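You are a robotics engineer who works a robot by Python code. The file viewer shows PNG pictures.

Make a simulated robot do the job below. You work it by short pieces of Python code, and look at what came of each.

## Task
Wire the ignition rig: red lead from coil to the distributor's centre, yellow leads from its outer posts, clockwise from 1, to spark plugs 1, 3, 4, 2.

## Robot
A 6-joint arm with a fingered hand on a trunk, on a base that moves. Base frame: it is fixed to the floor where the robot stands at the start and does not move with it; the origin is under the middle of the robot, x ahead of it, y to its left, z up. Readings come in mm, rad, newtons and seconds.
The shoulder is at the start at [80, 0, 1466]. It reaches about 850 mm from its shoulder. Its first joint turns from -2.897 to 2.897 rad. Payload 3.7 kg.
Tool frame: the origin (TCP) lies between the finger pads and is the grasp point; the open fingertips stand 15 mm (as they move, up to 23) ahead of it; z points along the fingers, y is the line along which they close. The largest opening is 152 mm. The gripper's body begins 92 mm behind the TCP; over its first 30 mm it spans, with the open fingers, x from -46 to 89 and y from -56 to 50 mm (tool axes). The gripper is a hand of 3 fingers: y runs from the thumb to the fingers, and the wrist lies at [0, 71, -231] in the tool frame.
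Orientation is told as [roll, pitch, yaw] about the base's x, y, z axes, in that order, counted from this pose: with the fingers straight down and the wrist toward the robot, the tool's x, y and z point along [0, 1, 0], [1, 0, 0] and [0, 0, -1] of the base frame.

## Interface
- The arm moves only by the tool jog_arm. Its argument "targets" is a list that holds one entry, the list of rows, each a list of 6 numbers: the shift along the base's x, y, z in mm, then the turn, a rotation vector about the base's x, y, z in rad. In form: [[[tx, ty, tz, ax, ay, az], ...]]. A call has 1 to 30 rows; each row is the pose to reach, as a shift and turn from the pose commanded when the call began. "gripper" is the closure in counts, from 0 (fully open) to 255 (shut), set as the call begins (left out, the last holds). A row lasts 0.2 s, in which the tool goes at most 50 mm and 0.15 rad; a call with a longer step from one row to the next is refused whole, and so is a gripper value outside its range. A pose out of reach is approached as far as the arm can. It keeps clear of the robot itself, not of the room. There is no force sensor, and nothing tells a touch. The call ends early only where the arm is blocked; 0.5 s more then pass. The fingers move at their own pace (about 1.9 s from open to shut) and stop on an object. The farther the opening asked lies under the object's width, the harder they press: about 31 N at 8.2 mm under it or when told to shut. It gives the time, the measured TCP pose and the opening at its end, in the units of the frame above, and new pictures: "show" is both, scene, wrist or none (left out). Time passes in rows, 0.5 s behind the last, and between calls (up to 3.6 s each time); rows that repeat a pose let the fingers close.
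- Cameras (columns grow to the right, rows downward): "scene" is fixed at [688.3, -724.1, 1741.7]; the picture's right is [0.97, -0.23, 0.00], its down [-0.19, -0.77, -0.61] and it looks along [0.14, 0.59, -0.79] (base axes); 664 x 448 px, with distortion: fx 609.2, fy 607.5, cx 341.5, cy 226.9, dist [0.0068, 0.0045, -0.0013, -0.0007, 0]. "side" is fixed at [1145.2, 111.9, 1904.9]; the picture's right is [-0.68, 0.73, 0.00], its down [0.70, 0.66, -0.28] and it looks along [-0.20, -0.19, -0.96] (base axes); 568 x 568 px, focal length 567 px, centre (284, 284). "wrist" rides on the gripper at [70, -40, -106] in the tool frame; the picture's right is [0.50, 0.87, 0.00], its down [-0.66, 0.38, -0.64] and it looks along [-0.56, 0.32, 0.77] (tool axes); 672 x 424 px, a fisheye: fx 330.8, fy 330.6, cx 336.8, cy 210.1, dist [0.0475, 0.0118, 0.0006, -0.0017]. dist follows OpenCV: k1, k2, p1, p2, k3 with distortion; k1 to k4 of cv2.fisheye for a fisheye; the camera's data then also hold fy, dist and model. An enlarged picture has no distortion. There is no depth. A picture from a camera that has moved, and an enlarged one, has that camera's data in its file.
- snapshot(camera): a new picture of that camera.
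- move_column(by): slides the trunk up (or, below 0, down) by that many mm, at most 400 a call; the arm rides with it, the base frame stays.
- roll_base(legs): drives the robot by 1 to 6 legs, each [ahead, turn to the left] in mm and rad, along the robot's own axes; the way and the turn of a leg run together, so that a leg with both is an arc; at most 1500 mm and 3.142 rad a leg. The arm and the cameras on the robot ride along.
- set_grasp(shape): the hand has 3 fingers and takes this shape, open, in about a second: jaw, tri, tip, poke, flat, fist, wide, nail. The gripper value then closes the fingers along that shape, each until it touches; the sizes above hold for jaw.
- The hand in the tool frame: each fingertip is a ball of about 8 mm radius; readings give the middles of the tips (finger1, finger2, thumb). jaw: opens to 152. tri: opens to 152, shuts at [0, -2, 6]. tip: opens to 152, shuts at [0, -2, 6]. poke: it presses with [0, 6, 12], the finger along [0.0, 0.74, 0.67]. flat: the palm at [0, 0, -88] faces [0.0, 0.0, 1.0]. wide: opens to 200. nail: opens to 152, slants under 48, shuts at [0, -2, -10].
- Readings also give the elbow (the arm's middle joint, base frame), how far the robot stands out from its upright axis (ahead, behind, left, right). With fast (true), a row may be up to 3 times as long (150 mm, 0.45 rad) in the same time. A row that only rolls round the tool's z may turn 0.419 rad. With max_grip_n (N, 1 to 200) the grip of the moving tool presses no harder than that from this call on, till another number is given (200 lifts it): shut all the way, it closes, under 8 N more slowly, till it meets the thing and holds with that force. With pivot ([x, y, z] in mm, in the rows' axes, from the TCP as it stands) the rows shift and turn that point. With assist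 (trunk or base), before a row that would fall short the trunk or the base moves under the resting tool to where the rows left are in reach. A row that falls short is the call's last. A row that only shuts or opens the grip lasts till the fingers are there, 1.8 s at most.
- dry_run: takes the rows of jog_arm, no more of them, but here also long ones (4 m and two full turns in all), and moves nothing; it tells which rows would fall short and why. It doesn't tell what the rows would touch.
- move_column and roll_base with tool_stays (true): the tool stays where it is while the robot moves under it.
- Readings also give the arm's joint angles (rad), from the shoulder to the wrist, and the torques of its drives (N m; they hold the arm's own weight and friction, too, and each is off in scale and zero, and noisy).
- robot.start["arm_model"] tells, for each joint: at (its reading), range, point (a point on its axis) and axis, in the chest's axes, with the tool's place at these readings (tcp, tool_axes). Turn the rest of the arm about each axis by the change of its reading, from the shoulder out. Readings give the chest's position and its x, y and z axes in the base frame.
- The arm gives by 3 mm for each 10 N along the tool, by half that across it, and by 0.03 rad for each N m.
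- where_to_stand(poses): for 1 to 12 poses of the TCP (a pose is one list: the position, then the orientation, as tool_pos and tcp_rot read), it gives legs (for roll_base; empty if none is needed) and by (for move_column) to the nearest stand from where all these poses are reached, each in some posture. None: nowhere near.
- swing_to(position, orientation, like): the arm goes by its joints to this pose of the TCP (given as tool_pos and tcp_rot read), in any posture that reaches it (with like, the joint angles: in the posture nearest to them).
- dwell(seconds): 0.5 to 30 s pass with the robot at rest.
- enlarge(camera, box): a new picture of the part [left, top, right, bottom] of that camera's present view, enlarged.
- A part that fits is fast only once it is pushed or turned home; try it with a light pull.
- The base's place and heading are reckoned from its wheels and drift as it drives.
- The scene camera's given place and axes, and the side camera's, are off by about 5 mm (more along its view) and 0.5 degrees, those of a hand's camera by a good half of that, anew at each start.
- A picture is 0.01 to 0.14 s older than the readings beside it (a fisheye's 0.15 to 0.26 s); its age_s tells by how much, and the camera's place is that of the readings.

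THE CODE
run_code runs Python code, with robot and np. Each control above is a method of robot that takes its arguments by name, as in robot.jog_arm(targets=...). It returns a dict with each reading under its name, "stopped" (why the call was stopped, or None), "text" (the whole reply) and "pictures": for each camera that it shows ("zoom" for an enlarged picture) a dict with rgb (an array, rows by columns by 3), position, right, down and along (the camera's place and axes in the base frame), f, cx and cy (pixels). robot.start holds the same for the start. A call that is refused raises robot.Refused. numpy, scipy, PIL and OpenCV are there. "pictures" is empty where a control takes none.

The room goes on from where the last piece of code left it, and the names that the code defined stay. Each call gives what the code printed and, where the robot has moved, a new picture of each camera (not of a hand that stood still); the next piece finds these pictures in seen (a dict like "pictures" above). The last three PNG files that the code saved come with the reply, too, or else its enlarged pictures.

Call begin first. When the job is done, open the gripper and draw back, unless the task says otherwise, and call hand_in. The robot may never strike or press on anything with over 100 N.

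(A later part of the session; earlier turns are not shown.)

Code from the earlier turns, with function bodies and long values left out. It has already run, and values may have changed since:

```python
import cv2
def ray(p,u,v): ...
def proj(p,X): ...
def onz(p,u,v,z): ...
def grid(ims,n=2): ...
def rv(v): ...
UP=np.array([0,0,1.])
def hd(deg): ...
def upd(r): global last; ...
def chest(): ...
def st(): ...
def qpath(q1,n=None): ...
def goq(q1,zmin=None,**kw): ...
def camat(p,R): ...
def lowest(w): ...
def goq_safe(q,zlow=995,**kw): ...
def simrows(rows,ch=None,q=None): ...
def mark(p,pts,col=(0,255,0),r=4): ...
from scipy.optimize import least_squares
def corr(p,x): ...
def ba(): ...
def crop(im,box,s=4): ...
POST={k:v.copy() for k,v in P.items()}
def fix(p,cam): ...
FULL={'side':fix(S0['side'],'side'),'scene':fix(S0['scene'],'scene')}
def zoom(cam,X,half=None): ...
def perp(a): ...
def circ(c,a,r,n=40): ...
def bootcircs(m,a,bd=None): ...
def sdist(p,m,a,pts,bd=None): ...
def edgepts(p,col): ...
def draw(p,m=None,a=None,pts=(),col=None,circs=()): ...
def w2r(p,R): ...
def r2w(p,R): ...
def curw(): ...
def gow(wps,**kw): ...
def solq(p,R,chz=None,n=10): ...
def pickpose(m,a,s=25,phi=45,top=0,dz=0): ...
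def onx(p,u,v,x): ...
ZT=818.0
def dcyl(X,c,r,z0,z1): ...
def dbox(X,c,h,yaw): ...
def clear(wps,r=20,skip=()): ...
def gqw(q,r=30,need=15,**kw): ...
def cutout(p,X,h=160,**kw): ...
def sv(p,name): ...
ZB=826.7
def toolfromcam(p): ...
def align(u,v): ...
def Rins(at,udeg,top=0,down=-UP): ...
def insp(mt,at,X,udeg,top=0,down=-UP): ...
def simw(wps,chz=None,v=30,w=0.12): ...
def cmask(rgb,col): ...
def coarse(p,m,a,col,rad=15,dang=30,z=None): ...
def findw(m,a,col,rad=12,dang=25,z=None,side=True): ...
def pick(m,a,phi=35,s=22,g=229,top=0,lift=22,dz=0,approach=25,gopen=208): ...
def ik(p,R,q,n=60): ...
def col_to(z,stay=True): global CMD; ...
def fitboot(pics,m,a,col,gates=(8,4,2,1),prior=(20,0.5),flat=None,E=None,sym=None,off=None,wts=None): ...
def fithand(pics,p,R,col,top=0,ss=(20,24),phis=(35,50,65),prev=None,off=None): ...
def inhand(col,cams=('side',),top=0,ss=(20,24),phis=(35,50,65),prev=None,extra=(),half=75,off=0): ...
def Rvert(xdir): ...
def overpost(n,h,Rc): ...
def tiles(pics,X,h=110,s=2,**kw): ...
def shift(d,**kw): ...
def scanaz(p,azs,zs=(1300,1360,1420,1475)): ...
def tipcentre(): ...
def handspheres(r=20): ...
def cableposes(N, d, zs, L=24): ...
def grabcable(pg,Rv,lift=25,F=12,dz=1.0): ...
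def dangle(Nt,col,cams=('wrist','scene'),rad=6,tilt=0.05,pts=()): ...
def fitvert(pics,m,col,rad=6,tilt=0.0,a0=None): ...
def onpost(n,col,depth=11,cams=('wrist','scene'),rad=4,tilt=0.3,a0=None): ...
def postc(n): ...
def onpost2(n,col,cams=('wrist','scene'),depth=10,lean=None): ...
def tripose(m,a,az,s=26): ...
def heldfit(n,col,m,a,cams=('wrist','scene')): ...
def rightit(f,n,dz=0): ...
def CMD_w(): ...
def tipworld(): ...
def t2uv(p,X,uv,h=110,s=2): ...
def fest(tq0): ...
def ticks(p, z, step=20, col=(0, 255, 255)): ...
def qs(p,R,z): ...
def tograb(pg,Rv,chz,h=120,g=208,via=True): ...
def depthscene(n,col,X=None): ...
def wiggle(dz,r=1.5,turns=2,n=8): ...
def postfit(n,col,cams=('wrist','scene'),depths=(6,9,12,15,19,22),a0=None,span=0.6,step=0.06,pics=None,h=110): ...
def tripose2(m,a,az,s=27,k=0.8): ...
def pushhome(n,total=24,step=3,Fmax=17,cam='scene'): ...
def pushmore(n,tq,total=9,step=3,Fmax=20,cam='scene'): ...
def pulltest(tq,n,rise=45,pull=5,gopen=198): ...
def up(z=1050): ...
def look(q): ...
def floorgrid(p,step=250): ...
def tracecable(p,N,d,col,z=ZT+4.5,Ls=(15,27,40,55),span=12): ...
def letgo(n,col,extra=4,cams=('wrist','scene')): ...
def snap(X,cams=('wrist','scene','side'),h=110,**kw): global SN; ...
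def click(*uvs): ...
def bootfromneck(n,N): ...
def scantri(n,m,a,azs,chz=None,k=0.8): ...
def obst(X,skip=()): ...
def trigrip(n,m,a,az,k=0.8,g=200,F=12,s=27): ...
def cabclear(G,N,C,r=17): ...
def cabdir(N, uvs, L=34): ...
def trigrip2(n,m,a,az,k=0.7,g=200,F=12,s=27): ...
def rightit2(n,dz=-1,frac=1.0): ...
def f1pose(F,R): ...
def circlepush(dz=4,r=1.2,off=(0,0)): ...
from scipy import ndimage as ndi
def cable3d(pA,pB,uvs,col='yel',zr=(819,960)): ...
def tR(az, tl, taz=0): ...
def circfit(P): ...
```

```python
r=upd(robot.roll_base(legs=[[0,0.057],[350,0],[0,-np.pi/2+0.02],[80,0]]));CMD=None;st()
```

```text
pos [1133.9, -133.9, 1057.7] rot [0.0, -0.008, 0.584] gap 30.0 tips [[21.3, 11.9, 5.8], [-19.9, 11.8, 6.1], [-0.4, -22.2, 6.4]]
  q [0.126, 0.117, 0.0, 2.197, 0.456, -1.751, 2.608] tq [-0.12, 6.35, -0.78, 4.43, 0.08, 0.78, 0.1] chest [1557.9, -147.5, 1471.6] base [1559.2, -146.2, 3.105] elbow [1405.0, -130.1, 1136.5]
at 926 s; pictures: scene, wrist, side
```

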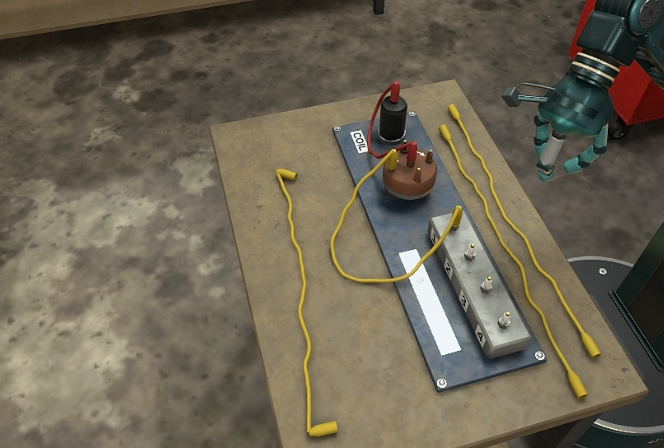

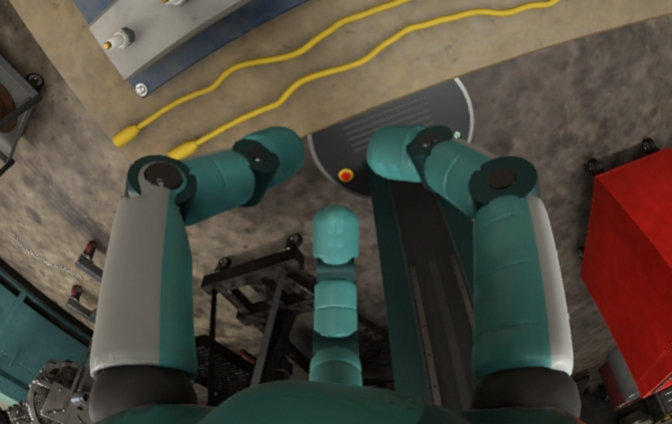

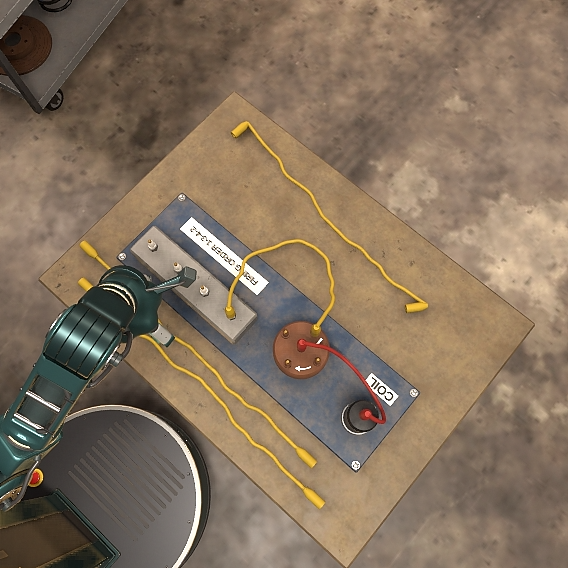

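```python
print(robot.snapshot(camera='scene')['pictures']['scene']['position'],robot.start['pictures']['scene']['position'])
TR=np.eye(3);Tt=np.array([16.,7,0])
wp=[(np.array([1075,-20,1040.]),Rvert(hd(135)))]
print(simw(wp,1420));col_to(1420,stay=True)
gow(wp,v=20,hold=3,gripper=150);st()
pw=fix(robot.snapshot(camera='wrist')['pictures']['wrist'],'wrist')
sv(cv2.resize(draw(pw,pts=list(POST.values())),None,fx=2,fy=2,interpolation=cv2.INTER_CUBIC),'a.png')
```

```text
[ 688.4 -724.  1741.7] [ 688.3 -724.1 1741.7]
((True, 0.07538246998790199, array([ 0.389,  0.457,  0.   ,  1.812,  0.688, -1.896,  2.283])), [(85.6, 'c'), (99.7, 'p3'), (107.4, 'p4')])
pos [1059.8, -27.1, 1039.4] rot [0.001, 0.006, 0.787] gap 61.8 tips [[33.4, 19.3, 5.5], [-34.5, 19.5, 6.3], [-0.5, -39.5, 6.0]]
  q [0.389, 0.447, 0.0, 1.812, 0.691, -1.883, 2.276] tq [-0.19, 9.39, -0.53, 4.56, 0.11, 0.79, 0.11] chest [1558.5, -147.2, 1423.2] base [1559.4, -146.2, 3.105] elbow [1316.9, -70.4, 1133.0]
at 929 s; pictures: scene, wrist, side, a.png
```

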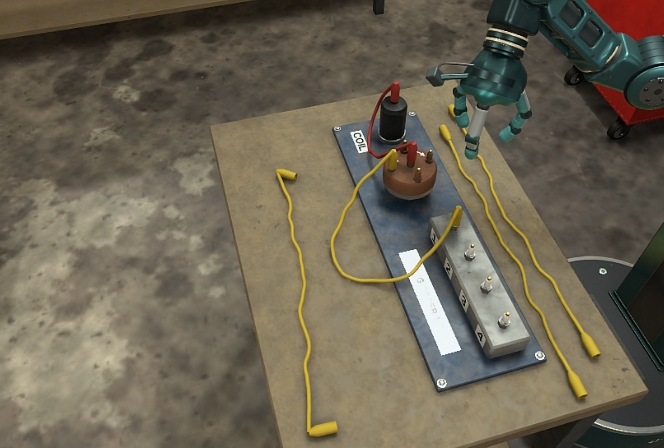

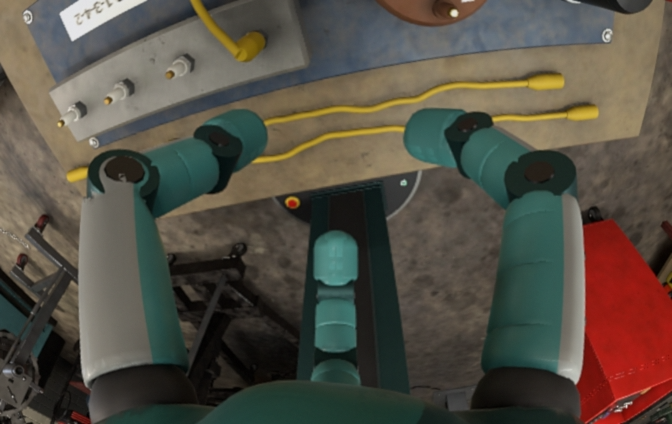

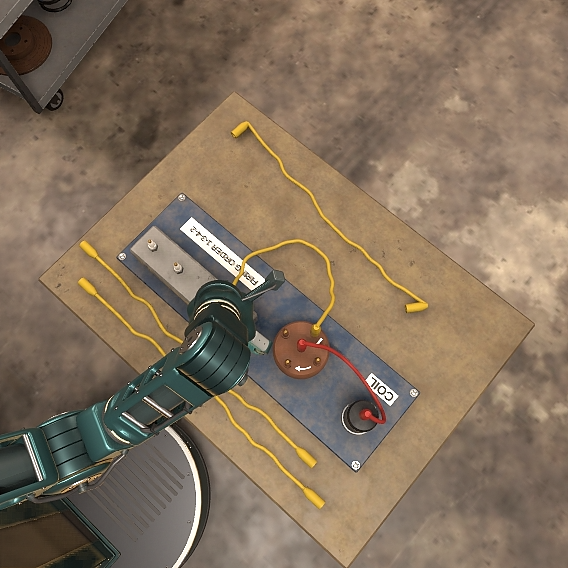

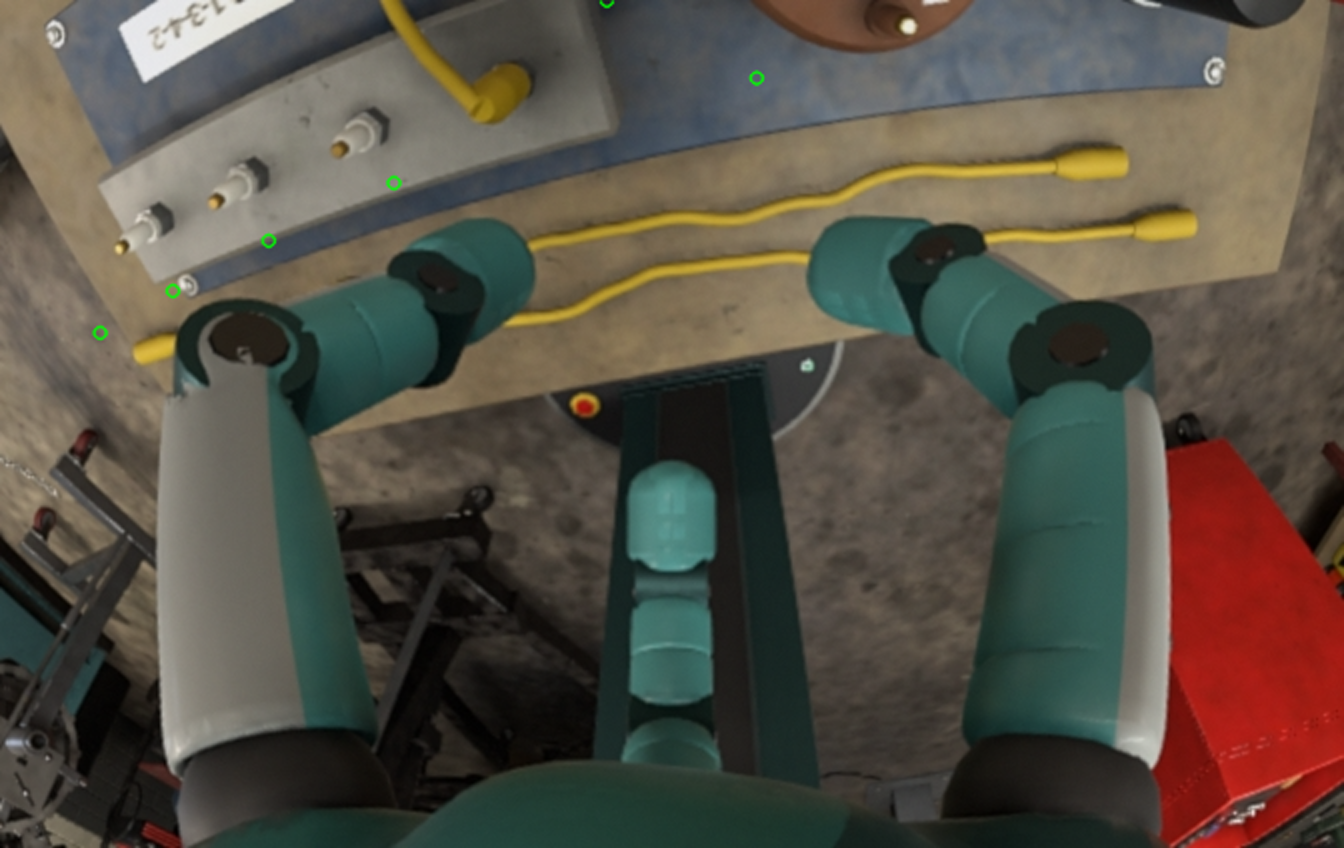

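```python
def rawwrist(p):
    q=dict(p);q['position']=TR.T@(p['position']-Tt)
    for k in ('right','down','along'): q[k]=TR.T@p[k]
    return q
def regfit(OBS,full=False):
    global TR,Tt
    C0=np.array([1030,-100,920.])
    def un(x):
        R=rv(np.array([x[4] if full else 0,x[5] if full else 0,x[3]]));return R,C0+x[:3]-R@C0
    def res(x):
        R,t=un(x);o=[]
        for (org,d),n in OBS:
            org=R@org+t;d=R@d;e=POST[n]-org;o.append(e-d*(e@d))
        o.append([x[2]*0.1])
        if full: o.append(x[4:]*100)
        return np.concatenate(o)
    s=least_squares(res,np.zeros(6 if full else 4),x_scale=[1,1,1,.01,.01,.01][:6 if full else 4]);TR,Tt=un(s.x)
    print('reg',s.x.round(4),'res',np.linalg.norm(s.fun[:3*len(OBS)].reshape(-1,3),axis=1).round(1))
raw=rawwrist(pw)
OBS=[(ray(raw,u/2,v/2),n) for n,(u,v) in dict(p3=(907,25),s2=(338,151),s3=(216,203),s4=(121,249)).items()]
regfit(OBS);print(curw()[0],r2w(*chest())[0])
```

```text
reg [ 34.666 -43.286   1.467   0.071] res [0.1 0.4 0.4 0.1]
[1089.185  -68.445 1040.867] [1595.187 -152.632 1424.667]
at 929 s; pictures: none, as the robot has not moved
```

```python
def goldtop(p,n,rad=3.5):
    X=POST[n];u=proj(p,X);s=p['f']/np.linalg.norm(X-p['position']);h=int(rad*s+3.0*s)
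    x0,y0=int(u[0])-h,int(u[1])-h
    if x0<0 or y0<0 or x0+2*h>p['rgb'].shape[1] or y0+2*h>p['rgb'].shape[0]: return None
    sub=cv2.GaussianBlur(p['rgb'][y0:y0+2*h,x0:x0+2*h].astype(np.float32),(0,0),1)
    g=(sub[...,0]+sub[...,1])/2-0.6*sub[...,2]
    r=2.0*s;kk=int(r*1.5)*2+1;yy,xx=np.mgrid[:kk,:kk]-kk//2;rr=np.hypot(xx,yy)
    K=(rr<r)/(rr<r).sum()-0.8*((rr>=r)&(rr<1.45*r))/((rr>=r)&(rr<1.45*r)).sum()
    sc=cv2.filter2D(g,-1,K.astype(np.float32));j=np.unravel_index(sc.argmax(),sc.shape)
    return np.array([x0+j[1]+.5,y0+j[0]+.5])
def regviews(views,g=150):
    OB=[];ims=[]
    for P,az,ns in views:
        p,R=curw();gow([(np.r_[p[:2],max(p[2],P[2])],R),(np.r_[P[:2],max(p[2],P[2])],Rvert(hd(az))),(np.array(P,float),Rvert(hd(az)))],v=20,hold=3,gripper=g)
        for n in ns:
            pz=zoom('wrist',POST[n],half=60);uv=goldtop(pz,n)
            if uv is None: print('miss',n);continue
            OB.append((ray(rawwrist(pz),*uv),n))
            im=draw(pz,pts=[POST[n]]);cv2.circle(im,tuple(int(x) for x in uv),3,(255,0,255),-1)
            im=cv2.copyMakeBorder(im,100,100,100,100,cv2.BORDER_CONSTANT);u=uv.astype(int);ims.append(im[u[1]:u[1]+200,u[0]:u[0]+200])
    return OB,ims
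views=[((1035,15,1000),135,('p2','p3','p4')),((1035,0,1000),100,('p2','p3','p4')),((1060,-260,975),140,('s2','s3','s4'))]
print([qs(np.array(P,float),Rvert(hd(az)),1400) for P,az,_ in views])
col_to(1400,stay=True)
OBS,ims=regviews(views)
sv(grid(ims,5),'a.png')
regfit(OBS)
```

```text
[[(0.28, 2.09)], [(0.33, 2.67)], [(0.45, 2.51)]]
reg [ 34.8   -42.874  -1.768   0.066] res [1.9 0.6 2.3 2.4 2.  0.3 0.4 2.  1.2]
at 939 s; pictures: scene, wrist, side, a.png
```

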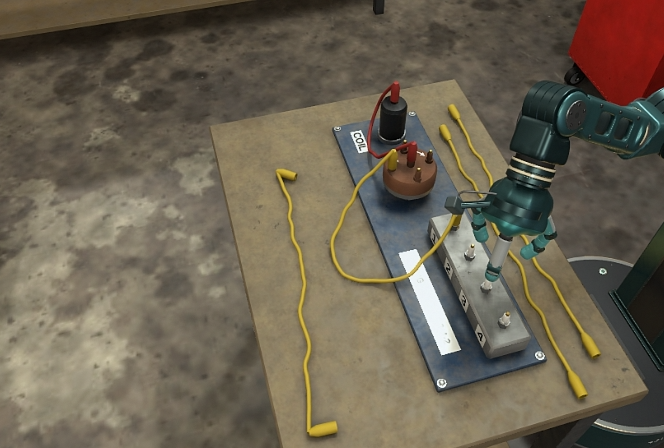

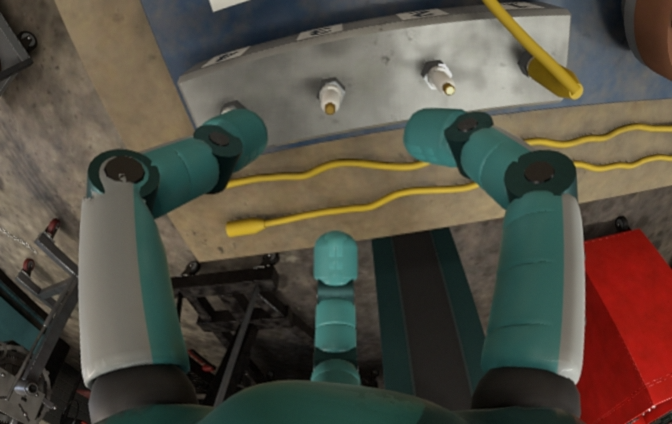

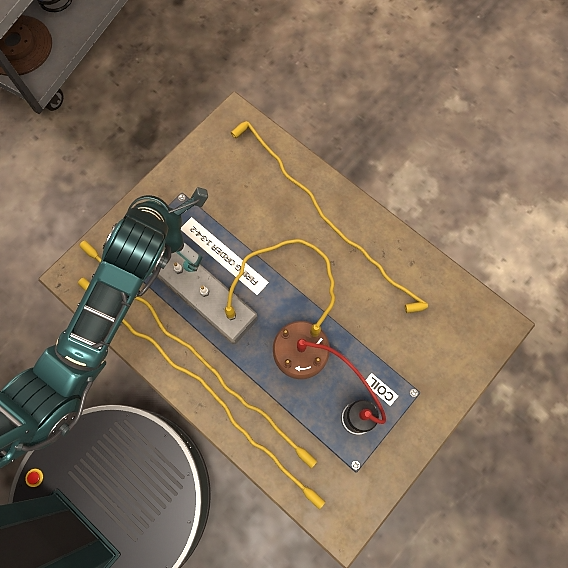

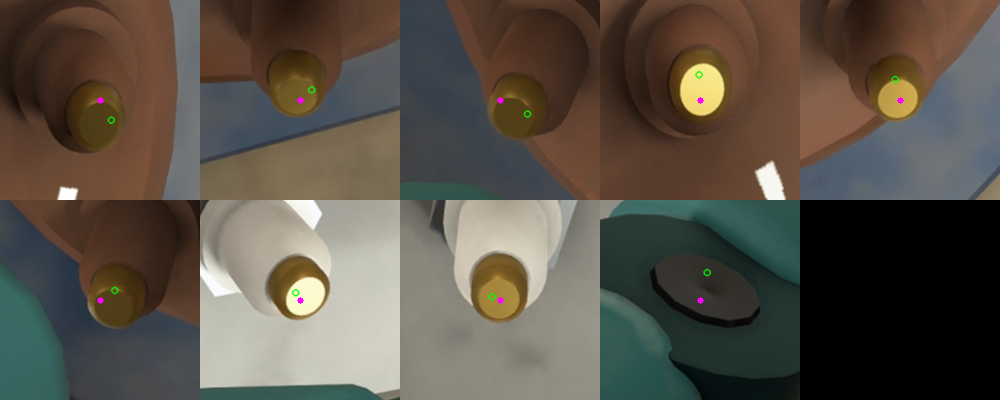

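```python
def goldtop(p,n,rad=4):
    X=POST[n]-UP*3.2;u=proj(p,X);s=p['f']/np.linalg.norm(X-p['position']);h=int(rad*s+5.0*s)
    x0,y0=max(int(u[0])-h,0),max(int(u[1])-h,0)
    sub=cv2.GaussianBlur(p['rgb'][y0:int(u[1])+h,x0:int(u[0])+h].astype(np.float32),(0,0),1)
    if sub.size==0: return None
    M=((sub[...,1]-sub[...,2])/(sub[...,0]+1)>0.36)&(sub[...,0]>sub[...,1]*0.98)
    lab,nl=ndi.label(M)
    if nl==0: return None
    ar=ndi.sum(M,lab,range(1,nl+1));l=ar.argmax()+1
    if ar.max()<10*s*s or ar.max()>70*s*s: return None
    hl=cv2.convexHull(np.argwhere(lab==l)[:,::-1].astype(np.float32));mm=cv2.moments(hl)
    c=np.array([mm['m10']/mm['m00']+x0+.5,mm['m01']/mm['m00']+y0+.5])
    return c+proj(p,POST[n])-u
views=[((1060,-250,975),140,('s2','s3','s4')),((1060,-315,975),150,('s3','s4')),((1040,-5,1000),100,('p2','p3','p4')),((1035,15,1000),135,('p2','p3','p4'))]
OBS,ims=regviews(views)
sv(grid(ims,6),'a.png')
regfit(OBS)
```

```text
miss s4
reg [ 35.706 -43.305  -1.856   0.073] res [1.4 1.9 1.8 1.1 0.9 0.8 0.7 0.9 0.9 0.6]
at 949 s; pictures: scene, wrist, side, a.png
```

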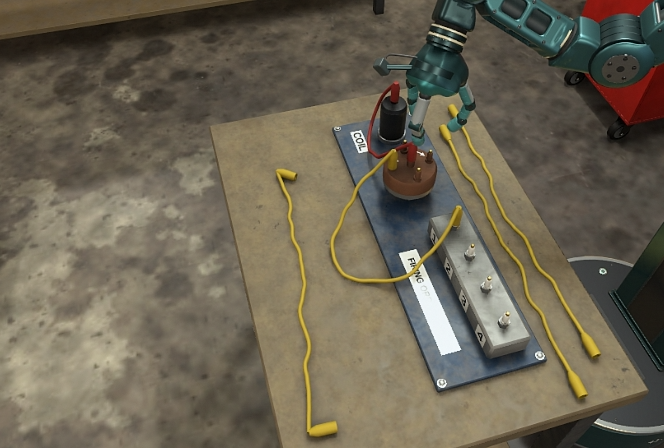

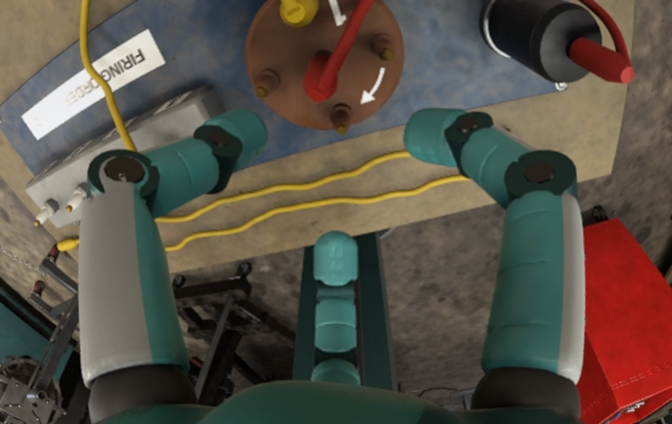

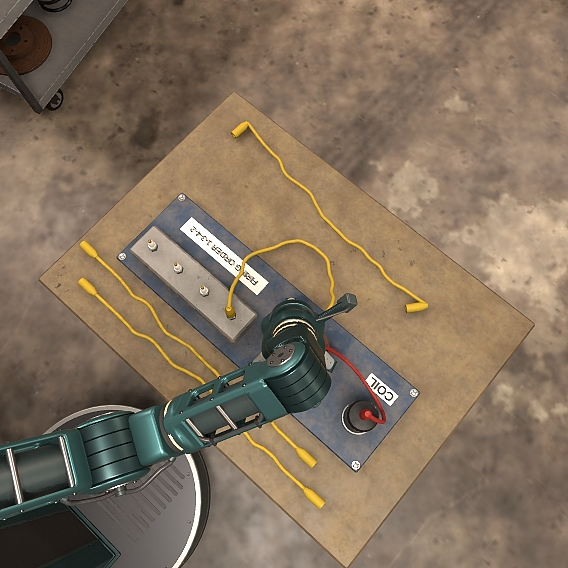

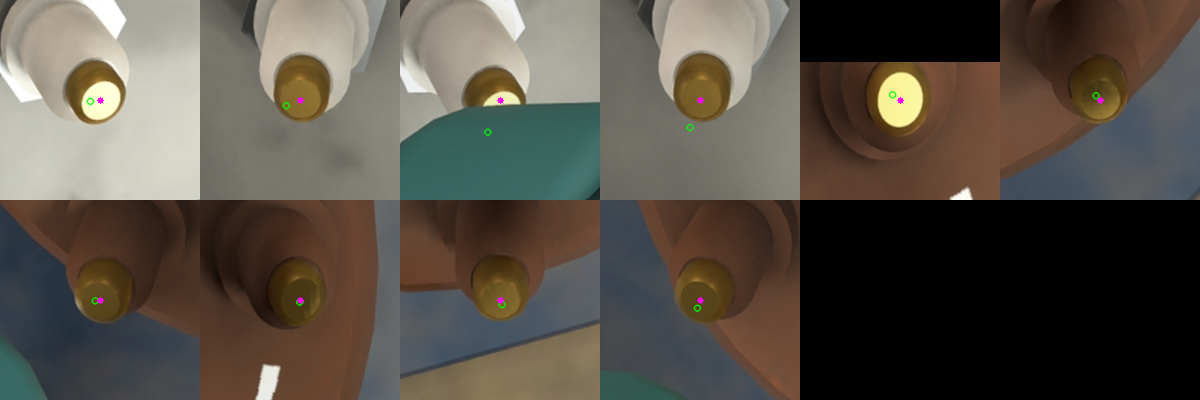

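```python
OBS=[o for i,o in enumerate(OBS) if i!=2];regfit(OBS);Tt=Tt+np.array([0,0,0.7])
REG_FAR=(TR.copy(),Tt.copy())
X=np.array([1160,-400,ZB]);ims=snap(X,('scene','side'),h=170)
sv(np.hstack(ims),'a.png')
for az in (200,210,220): print('grab',az,[(z,qs(np.array([1160,-379,833.]),Rvert(hd(az)),z),qs(np.array([1160,-379,930.]),Rvert(hd(az)),z)) for z in (1380,1420,1460)])
for az in (175,185,195):
    R_=tR(az,0.4,az+60);P=POST['s3']+UP*33-R_@np.array([22,-28,9.])
    print('place',az,P.round(),[(z,qs(P,R_,z),qs(P+UP*35,R_,z)) for z in (1380,1420,1460)])
```

```text
reg [ 35.247 -43.302  -1.526   0.071] res [1.1 1.5 1.7 0.8 0.8 0.5 0.7 0.8 0.7]
grab 200 [(1380, [(0.38, 1.68)], [(0.12, 1.91)]), (1420, [(0.5, 1.57)], [(0.22, 1.81)]), (1460, [(0.64, 1.45)], [(0.33, 1.72)])]
grab 210 [(1380, [(0.29, 1.53)], [(0.03, 1.77)]), (1420, [(0.41, 1.42)], [(0.13, 1.67)]), (1460, [(0.56, 1.3)], [(0.24, 1.57)])]
grab 220 [(1380, [(0.2, 1.38)], []), (1420, [(0.33, 1.27)], [(0.04, 1.53)]), (1460, [(0.5, 1.14)], [(0.15, 1.42)])]
place 175 [1077. -235.  935.] [(1380, [(0.33, 1.7)], [(0.27, 1.81)]), (1420, [(0.4, 1.58)], [(0.33, 1.69)]), (1460, [(0.47, 1.45)], [(0.4, 1.56)])]
place 185 [1072. -231.  935.] [(1380, [(0.19, 1.57)], [(0.14, 1.68)]), (1420, [(0.26, 1.44)], [(0.2, 1.56)]), (1460, [(0.33, 1.3)], [(0.27, 1.42)])]
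place 195 [1066. -228.  935.] [(1380, [(0.07, 1.43)], [(0.02, 1.55)]), (1420, [(0.14, 1.29)], [(0.08, 1.41)]), (1460, [(0.22, 1.14)], [(0.15, 1.27)])]
at 949 s; pictures: a.png
```

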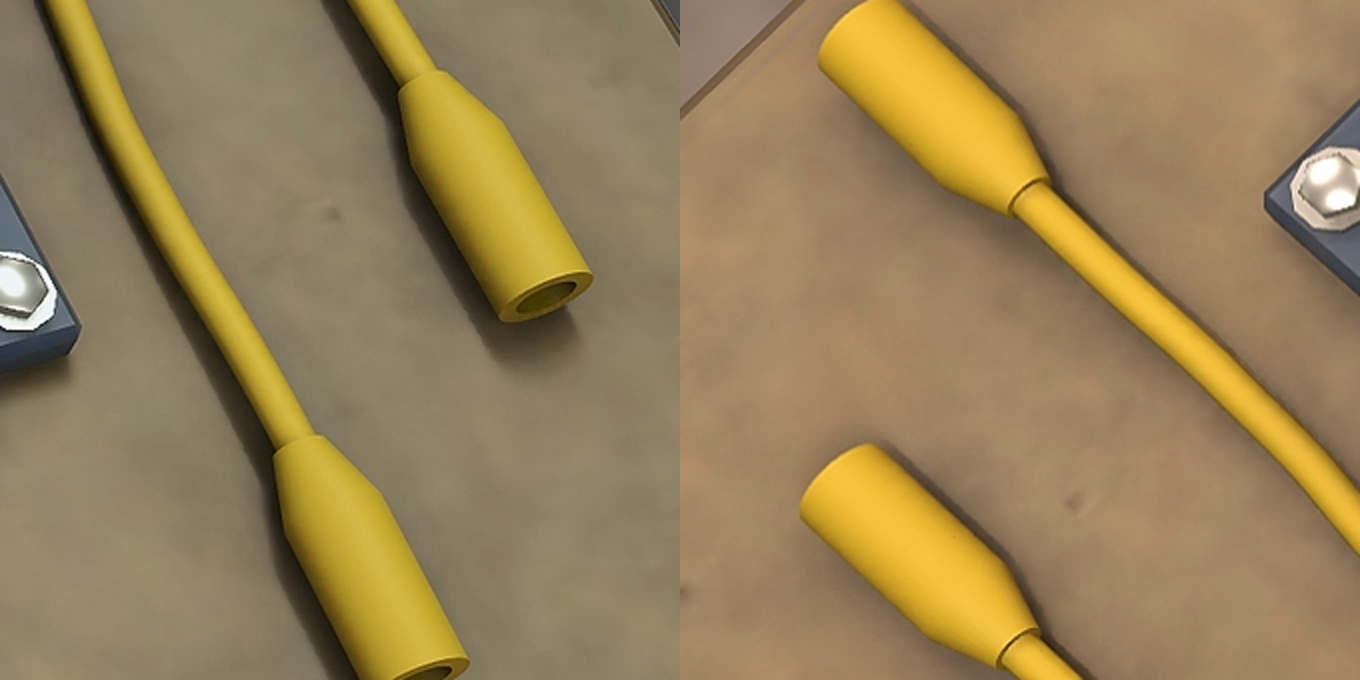

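```python
N,res=click((298,447),(1031,199));print(N,res)
print('corner',click((79,325),(1268,196)),'4B neck',click((421,83),(1020,650)))
pics=SN[0]
tr=tracecable(pics[1],N,hd(92),'yel',z=824,Ls=(12,24,38,50,65));print(tr)
print(tracecable(pics[0],N,hd(92),'yel',z=824,Ls=(12,24,38,50,65)))
```

```text
[1142.741 -416.633  828.45 ] [0.2, 0.2]
corner (array([1115.613, -387.738,  829.943]), [0.4, 0.4]) 4B neck (array([1195.42 , -359.364,  828.602]), [0.0, 0.0])
[[1142.741 -416.633  824.   ]
 [1142.447 -404.636  824.   ]
 [1142.028 -392.643  824.   ]
 [1141.539 -378.651  824.   ]
 [1141.495 -366.645  824.   ]
 [1141.565 -351.645  824.   ]]
[[1142.741 -416.633  824.   ]
 [1144.57  -404.562  824.   ]
 [1143.897 -392.323  824.   ]
 [1142.379 -378.385  824.   ]
 [1141.95  -366.361  824.   ]
 [1141.665 -351.362  824.   ]]
at 949 s; pictures: none, as the robot has not moved
```

```python
pt=np.array([1142,-378.5,824.]);d=hd(91)
pg,Rv=cableposes(pt,d,ZT,L=0)[-60];pg=pg+np.array([1.5,0,0]);print(pg)
shift([20,0,30],v=10,hold=0)
col_to(1455,stay=True)
wp=[(np.array([1110,-200,1010.]),Rvert(hd(175))),(pg+UP*110,Rv),(pg+UP*35,Rv)]
print(simw(wp))
gow(wp,v=20,hold=3,gripper=213);st()
pw=zoom('wrist',pt)
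tr2=tracecable(pw,N,hd(92),'yel',z=824,Ls=(12,24,36));print(tr2,curw()[0]-pg)
sv(draw(pw,pts=list(tr2)+[N]),'a.png')
```

```text
[1145.5   -378.465  833.   ]
((True, 0.06813542745328904, array([-0.345,  0.453,  0.   ,  1.021,  0.687, -1.6  ,  1.385])), [(19.7, 'block'), (26.0, 'plate'), (35.0, 'table')])
pos [1092.3, -339.7, 870.1] rot [0.002, 0.0, 2.039] gap 24.8 tips [[17.6, 9.4, 5.7], [-18.6, 11.3, 6.1], [0.1, -21.4, 5.8]]
  q [-0.344, 0.456, 0.0, 1.023, 0.688, -1.6, 1.386] tq [-0.04, 9.61, -0.43, 4.76, 0.38, 0.08, 0.12] chest [1558.7, -147.8, 1451.0] base [1559.4, -146.2, 3.105] elbow [1306.3, -197.4, 1162.4]
[[1142.741 -416.633  824.   ]
 [1142.072 -404.649  824.   ]
 [1141.528 -392.661  824.   ]
 [1140.86  -380.679  824.   ]] [-1.053  0.504 36.274]
at 957 s; pictures: scene, wrist, side, a.png
```

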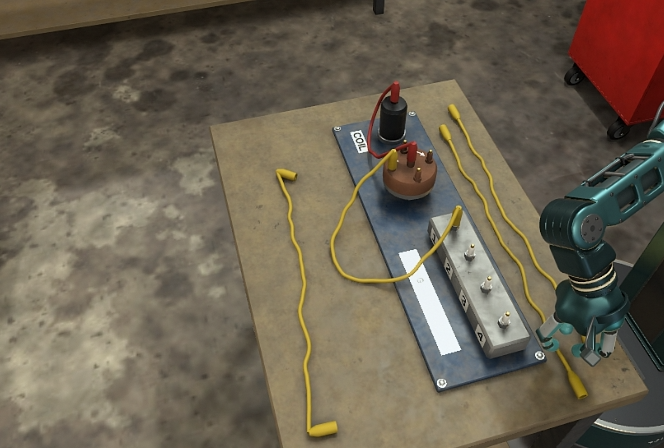

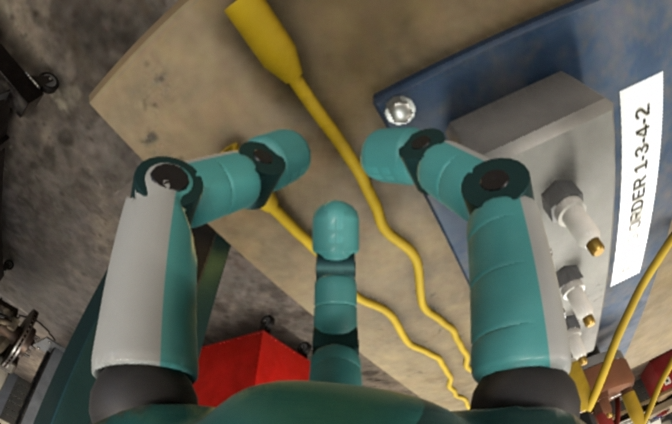

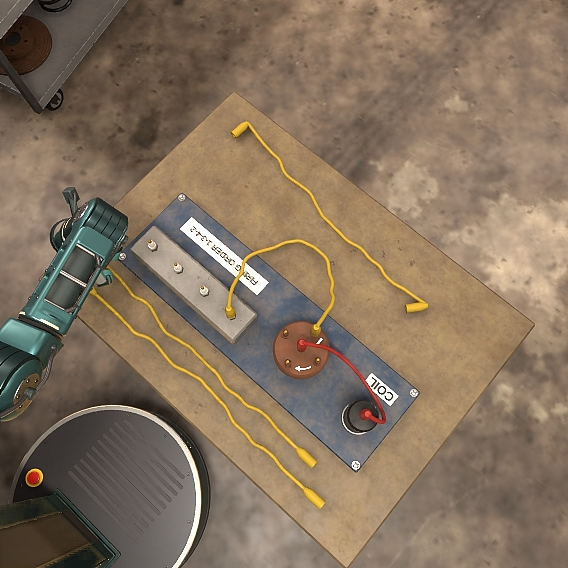

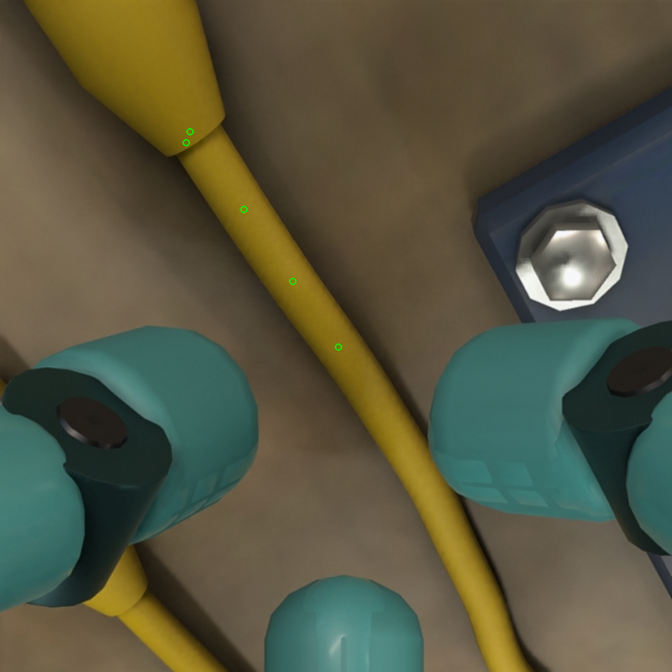

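```python
c=clear([(pg+UP*1.5,Rv)],20);print(c)
cb=[v for v,n_ in c if n_=='block']
if not cb or cb[0]>-1:
    grabcable(pg,Rv,lift=14,dz=1.5)
    gow([(pg+np.array([5,0,75]),Rvert(hd(205)))],v=8,hold=3,usecmd=True);st()
    p,R=curw()
    ims=snap(p+R@np.array([22,-28,25]),h=150)
    sv(grid(ims,3),'a.png')
```

```text
[(-7.5, 'plate'), (1.5, 'table'), (2.6, 'block')]
pos [1092.1, -341.5, 838.2] rot [0.01, -0.002, 2.037] gap 24.6 tips [[16.3, 9.4, 4.6], [-18.6, 11.3, 6.1], [0.1, -21.4, 5.8]]
  q [-0.346, 0.494, 0.0, 0.833, 0.691, -1.477, 1.288] tq [0.13, 9.04, -0.36, 4.32, -0.06, 0.79, -0.06] chest [1560.3, -146.6, 1450.1] base [1559.4, -146.2, 3.105] elbow [1295.0, -202.0, 1168.0]
pos [1091.5, -340.9, 837.5] rot [0.005, -0.002, 2.037] gap 0.1 tips [[8.5, 4.3, 7.7], [-6.7, 3.9, 8.2], [0.1, -4.6, 5.1]]
  q [-0.346, 0.499, 0.0, 0.819, 0.693, -1.475, 1.285] tq [0.11, 9.36, -0.46, 3.48, 0.02, 0.23, 0.06] chest [1558.1, -147.0, 1451.4] base [1559.4, -146.2, 3.105] elbow [1294.4, -206.0, 1165.7]
pos [1091.7, -340.0, 849.3] rot [0.003, -0.002, 2.037] gap 0.1 tips [[8.5, 4.3, 7.7], [-5.9, 4.6, 8.6], [-0.4, -3.7, 4.8]]
  q [-0.344, 0.482, 0.0, 0.894, 0.689, -1.52, 1.321] tq [0.22, 10.55, -0.53, 4.4, 0.3, 0.09, 0.05] chest [1557.8, -146.9, 1449.5] base [1559.4, -146.2, 3.105] elbow [1298.6, -198.3, 1167.4]
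pos [1095.9, -339.0, 909.4] rot [0.003, -0.005, 1.937] gap 0.1 tips [[8.5, 4.3, 7.7], [-5.9, 4.6, 8.6], [-0.4, -3.7, 4.8]]
  q [-0.349, 0.394, 0.0, 1.276, 0.696, -1.679, 1.59] tq [-0.03, 9.89, -0.38, 4.71, 0.35, 0.29, 0.06] chest [1557.7, -146.9, 1449.5] base [1559.4, -146.2, 3.105] elbow [1323.5, -194.9, 1148.0]
at 966 s; pictures: scene, wrist, side, a.png
```

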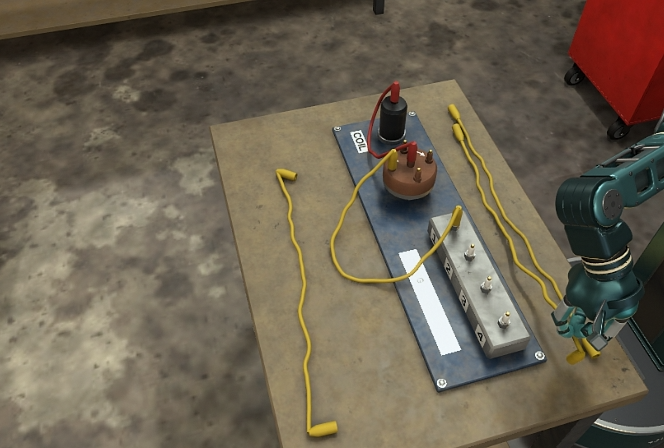

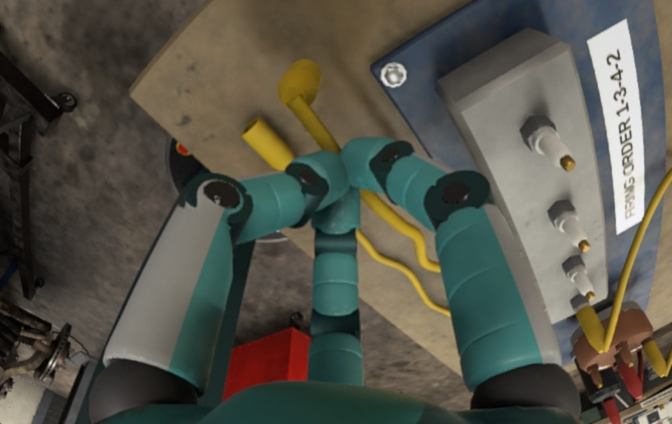

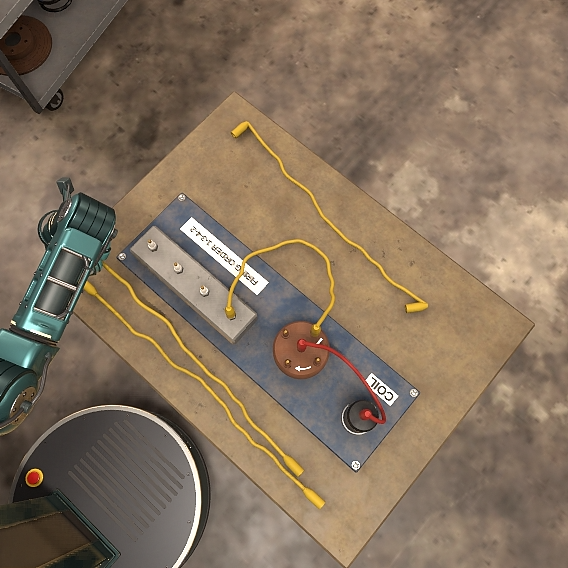

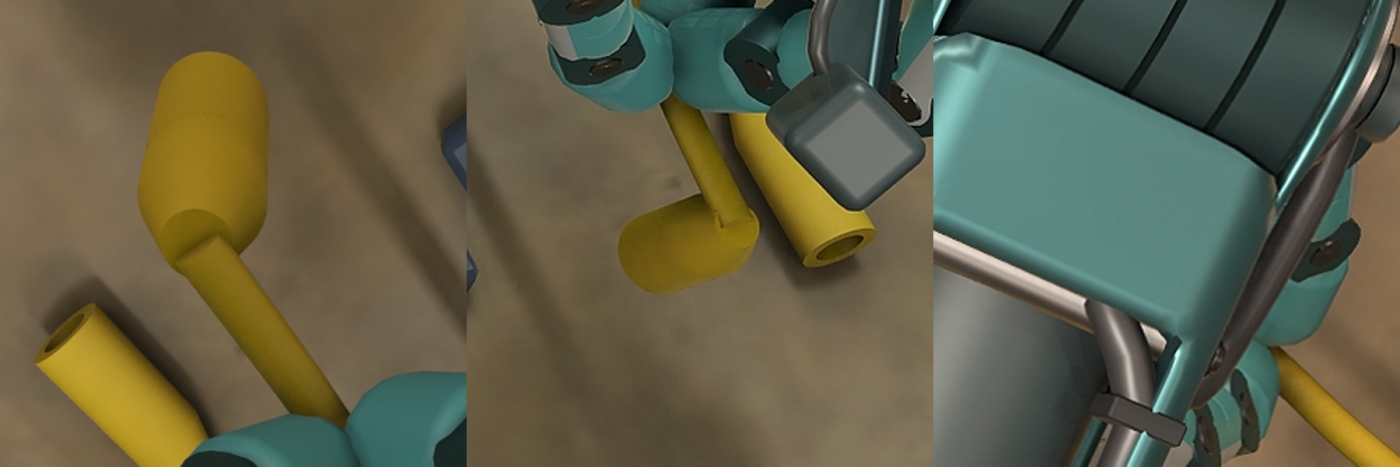

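```python
k=1800/1400
Nn,res=click((193*k,238*k),(735*k,228*k),None);p,R=curw();Nt=R.T@(Nn-p);print(Nn,res,Nt)
Rc=tR(200,0.4,260)
H=overpost('s3',18,Rc);L_=overpost('s3',-12,Rc);print(H[0],L_[0])
wp=[(np.array([1135,-330,960.]),tR(206,0.3,265)),(H[0]+np.array([12,15,12]),tR(201,0.4,261)),(H[0]+np.array([4,22,6]),Rc),H]
print(simw(wp+[L_]),clear([L_],22))
gow(wp,v=10,w=0.06,hold=2,usecmd=True);upd(robot.dwell(seconds=5));st()
Nt1,N,f,ims=dangle(Nt,'yel',cams=('wrist','scene','side'),pts=[POST['s3']])
print(f[0]-POST['s3'])
sv(grid(ims,3),'a.png')
```

```text
[1140.195 -417.08   896.923] [0.2, 0.2] [ 24.    -33.057  11.558]
[1063.484 -221.214  962.304] [1063.484 -221.214  932.304]
((True, 0.0028641478187130254, array([ 0.214,  0.559,  0.   ,  0.927,  1.004, -1.858,  1.075])), [(18.7, 's2'), (25.5, 's3'), (40.8, 'block')]) [(18.8, 's2'), (25.5, 's3'), (38.7, 'block')]
pos [1021.9, -176.9, 962.6] rot [0.214, 0.339, 1.887] gap 0.1 tips [[9.1, 5.1, 9.1], [-5.9, 3.4, 7.8], [0.3, -1.7, 4.7]]
  q [0.213, 0.539, 0.0, 1.079, 1.037, -1.923, 1.187] tq [0.2, 10.56, -0.23, 4.56, 0.58, 0.09, -0.02] chest [1557.8, -146.8, 1449.5] base [1559.4, -146.2, 3.105] elbow [1282.1, -94.1, 1174.5]
mouth [1053.583 -260.067  920.803] axis [ 0.013  0.002 -1.   ] inl [95, 95, 0] Nt [ 20.823 -31.085  15.681]
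[ 1.57   1.693 13.823]
at 981 s; pictures: scene, wrist, side, a.png
```

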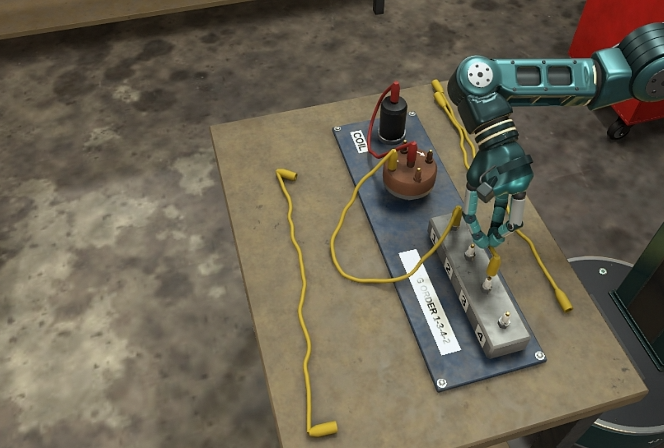

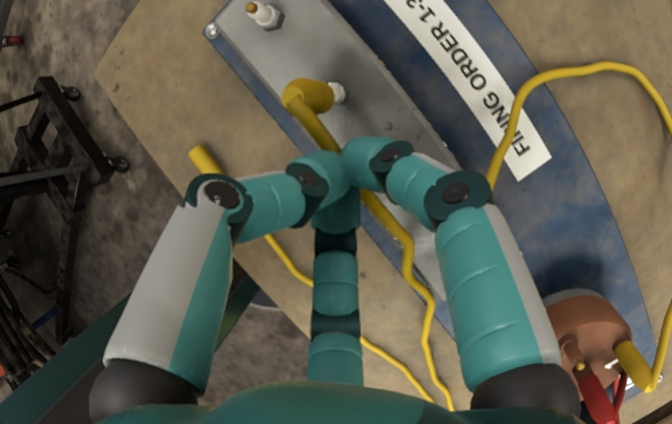

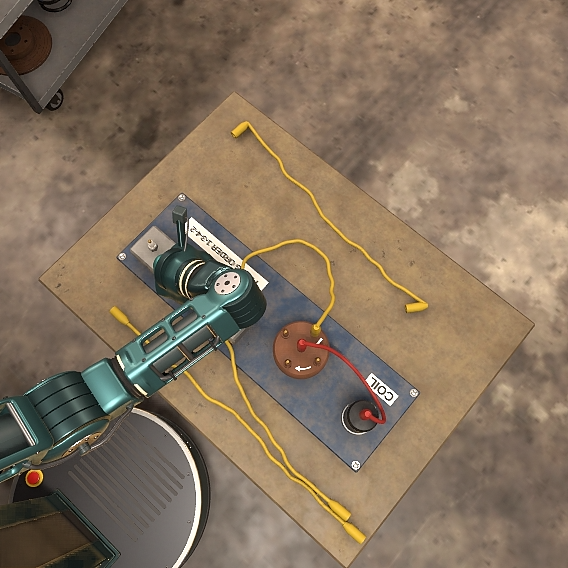

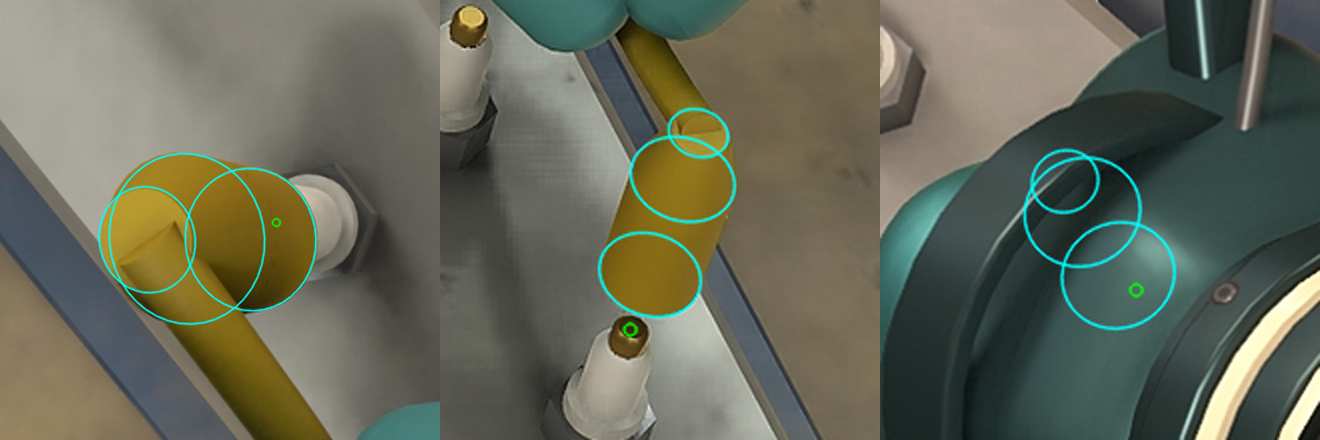

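```python
shift([-1.5,-1.7,-8],v=1.5,hold=2);upd(robot.dwell(seconds=4));st()
Nt1,N,f,ims=dangle(Nt1,'yel',cams=('wrist','scene'),pts=[POST['s3']],rad=4)
print(f[0]-POST['s3'])
sv(grid(ims,3),'a.png')
```

```text
pos [1020.3, -178.8, 955.9] rot [0.214, 0.339, 1.887] gap 0.1 tips [[9.1, 5.1, 9.1], [-5.9, 3.4, 7.8], [0.3, -1.7, 4.7]]
  q [0.209, 0.552, 0.0, 1.028, 1.026, -1.899, 1.154] tq [0.18, 10.8, -0.64, 4.68, 0.56, 0.08, -0.01] chest [1557.8, -146.8, 1449.5] base [1559.4, -146.2, 3.105] elbow [1275.5, -91.6, 1178.8]
mouth [1051.527 -260.935  911.908] axis [ 0.01  -0.002 -1.   ] inl [98, 96] Nt [ 20.885 -31.092  15.553]
[-0.485  0.824  4.928]
at 987 s; pictures: scene, wrist, side, a.png
```

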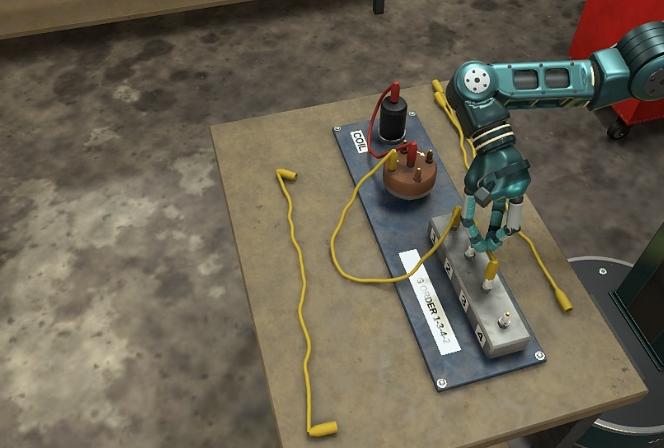

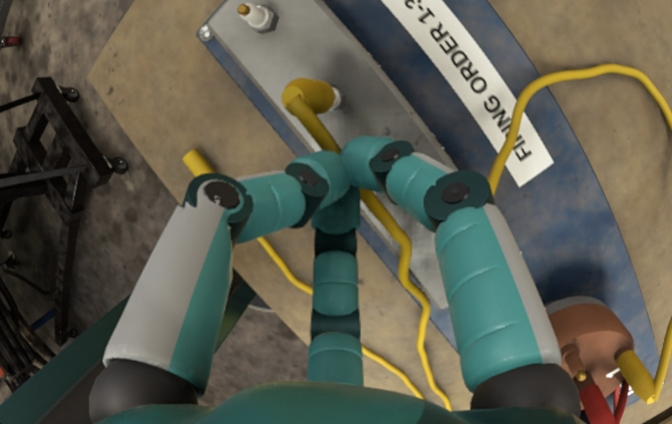

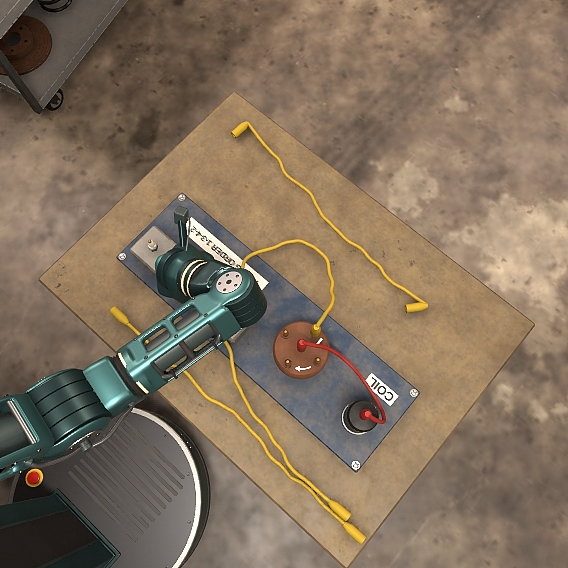

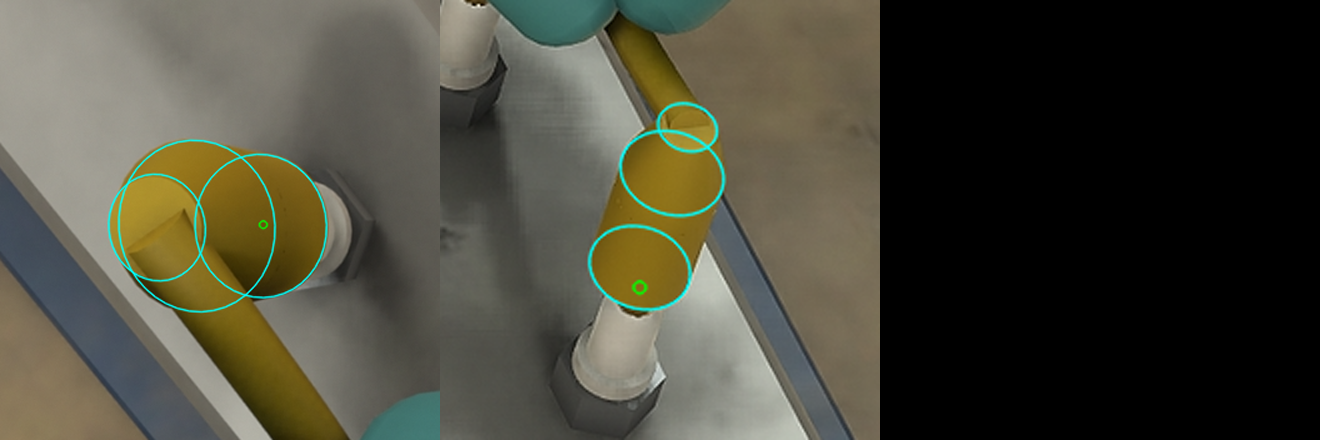

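```python
shift([0.4,-0.4,0],v=1,hold=1);upd(robot.dwell(seconds=1.5))
ims=[]
for dz in (-8,-6):
    shift([0,0,dz],v=1,hold=2)
    ims+=snap(POST['s3']+UP*12,('wrist','scene'),h=100,pts=[POST['s3']]);print(depthscene('s3','yel')[:2])
circlepush(4,1.3);st()
ims+=snap(POST['s3']+UP*12,('wrist','scene'),h=100,pts=[POST['s3']]);print(depthscene('s3','yel')[:2])
sv(grid(ims[0::2]+ims[1::2],3),'a.png')
```

```text
(np.float64(3.5), 0)
(np.float64(9.0), 0)
pos [1020.5, -180.0, 937.7] rot [0.214, 0.339, 1.887] gap 0.1 tips [[9.1, 5.1, 9.1], [-5.9, 3.4, 7.8], [0.3, -1.7, 4.7]]
  q [0.209, 0.562, 0.0, 0.937, 1.005, -1.857, 1.082] tq [0.21, 10.62, -0.32, 4.61, 0.34, -0.01, 0.02] chest [1557.9, -146.9, 1449.5] base [1559.4, -146.2, 3.105] elbow [1275.2, -94.2, 1180.5]
(np.float64(8.5), 0)
at 995 s; pictures: scene, wrist, side, a.png
```

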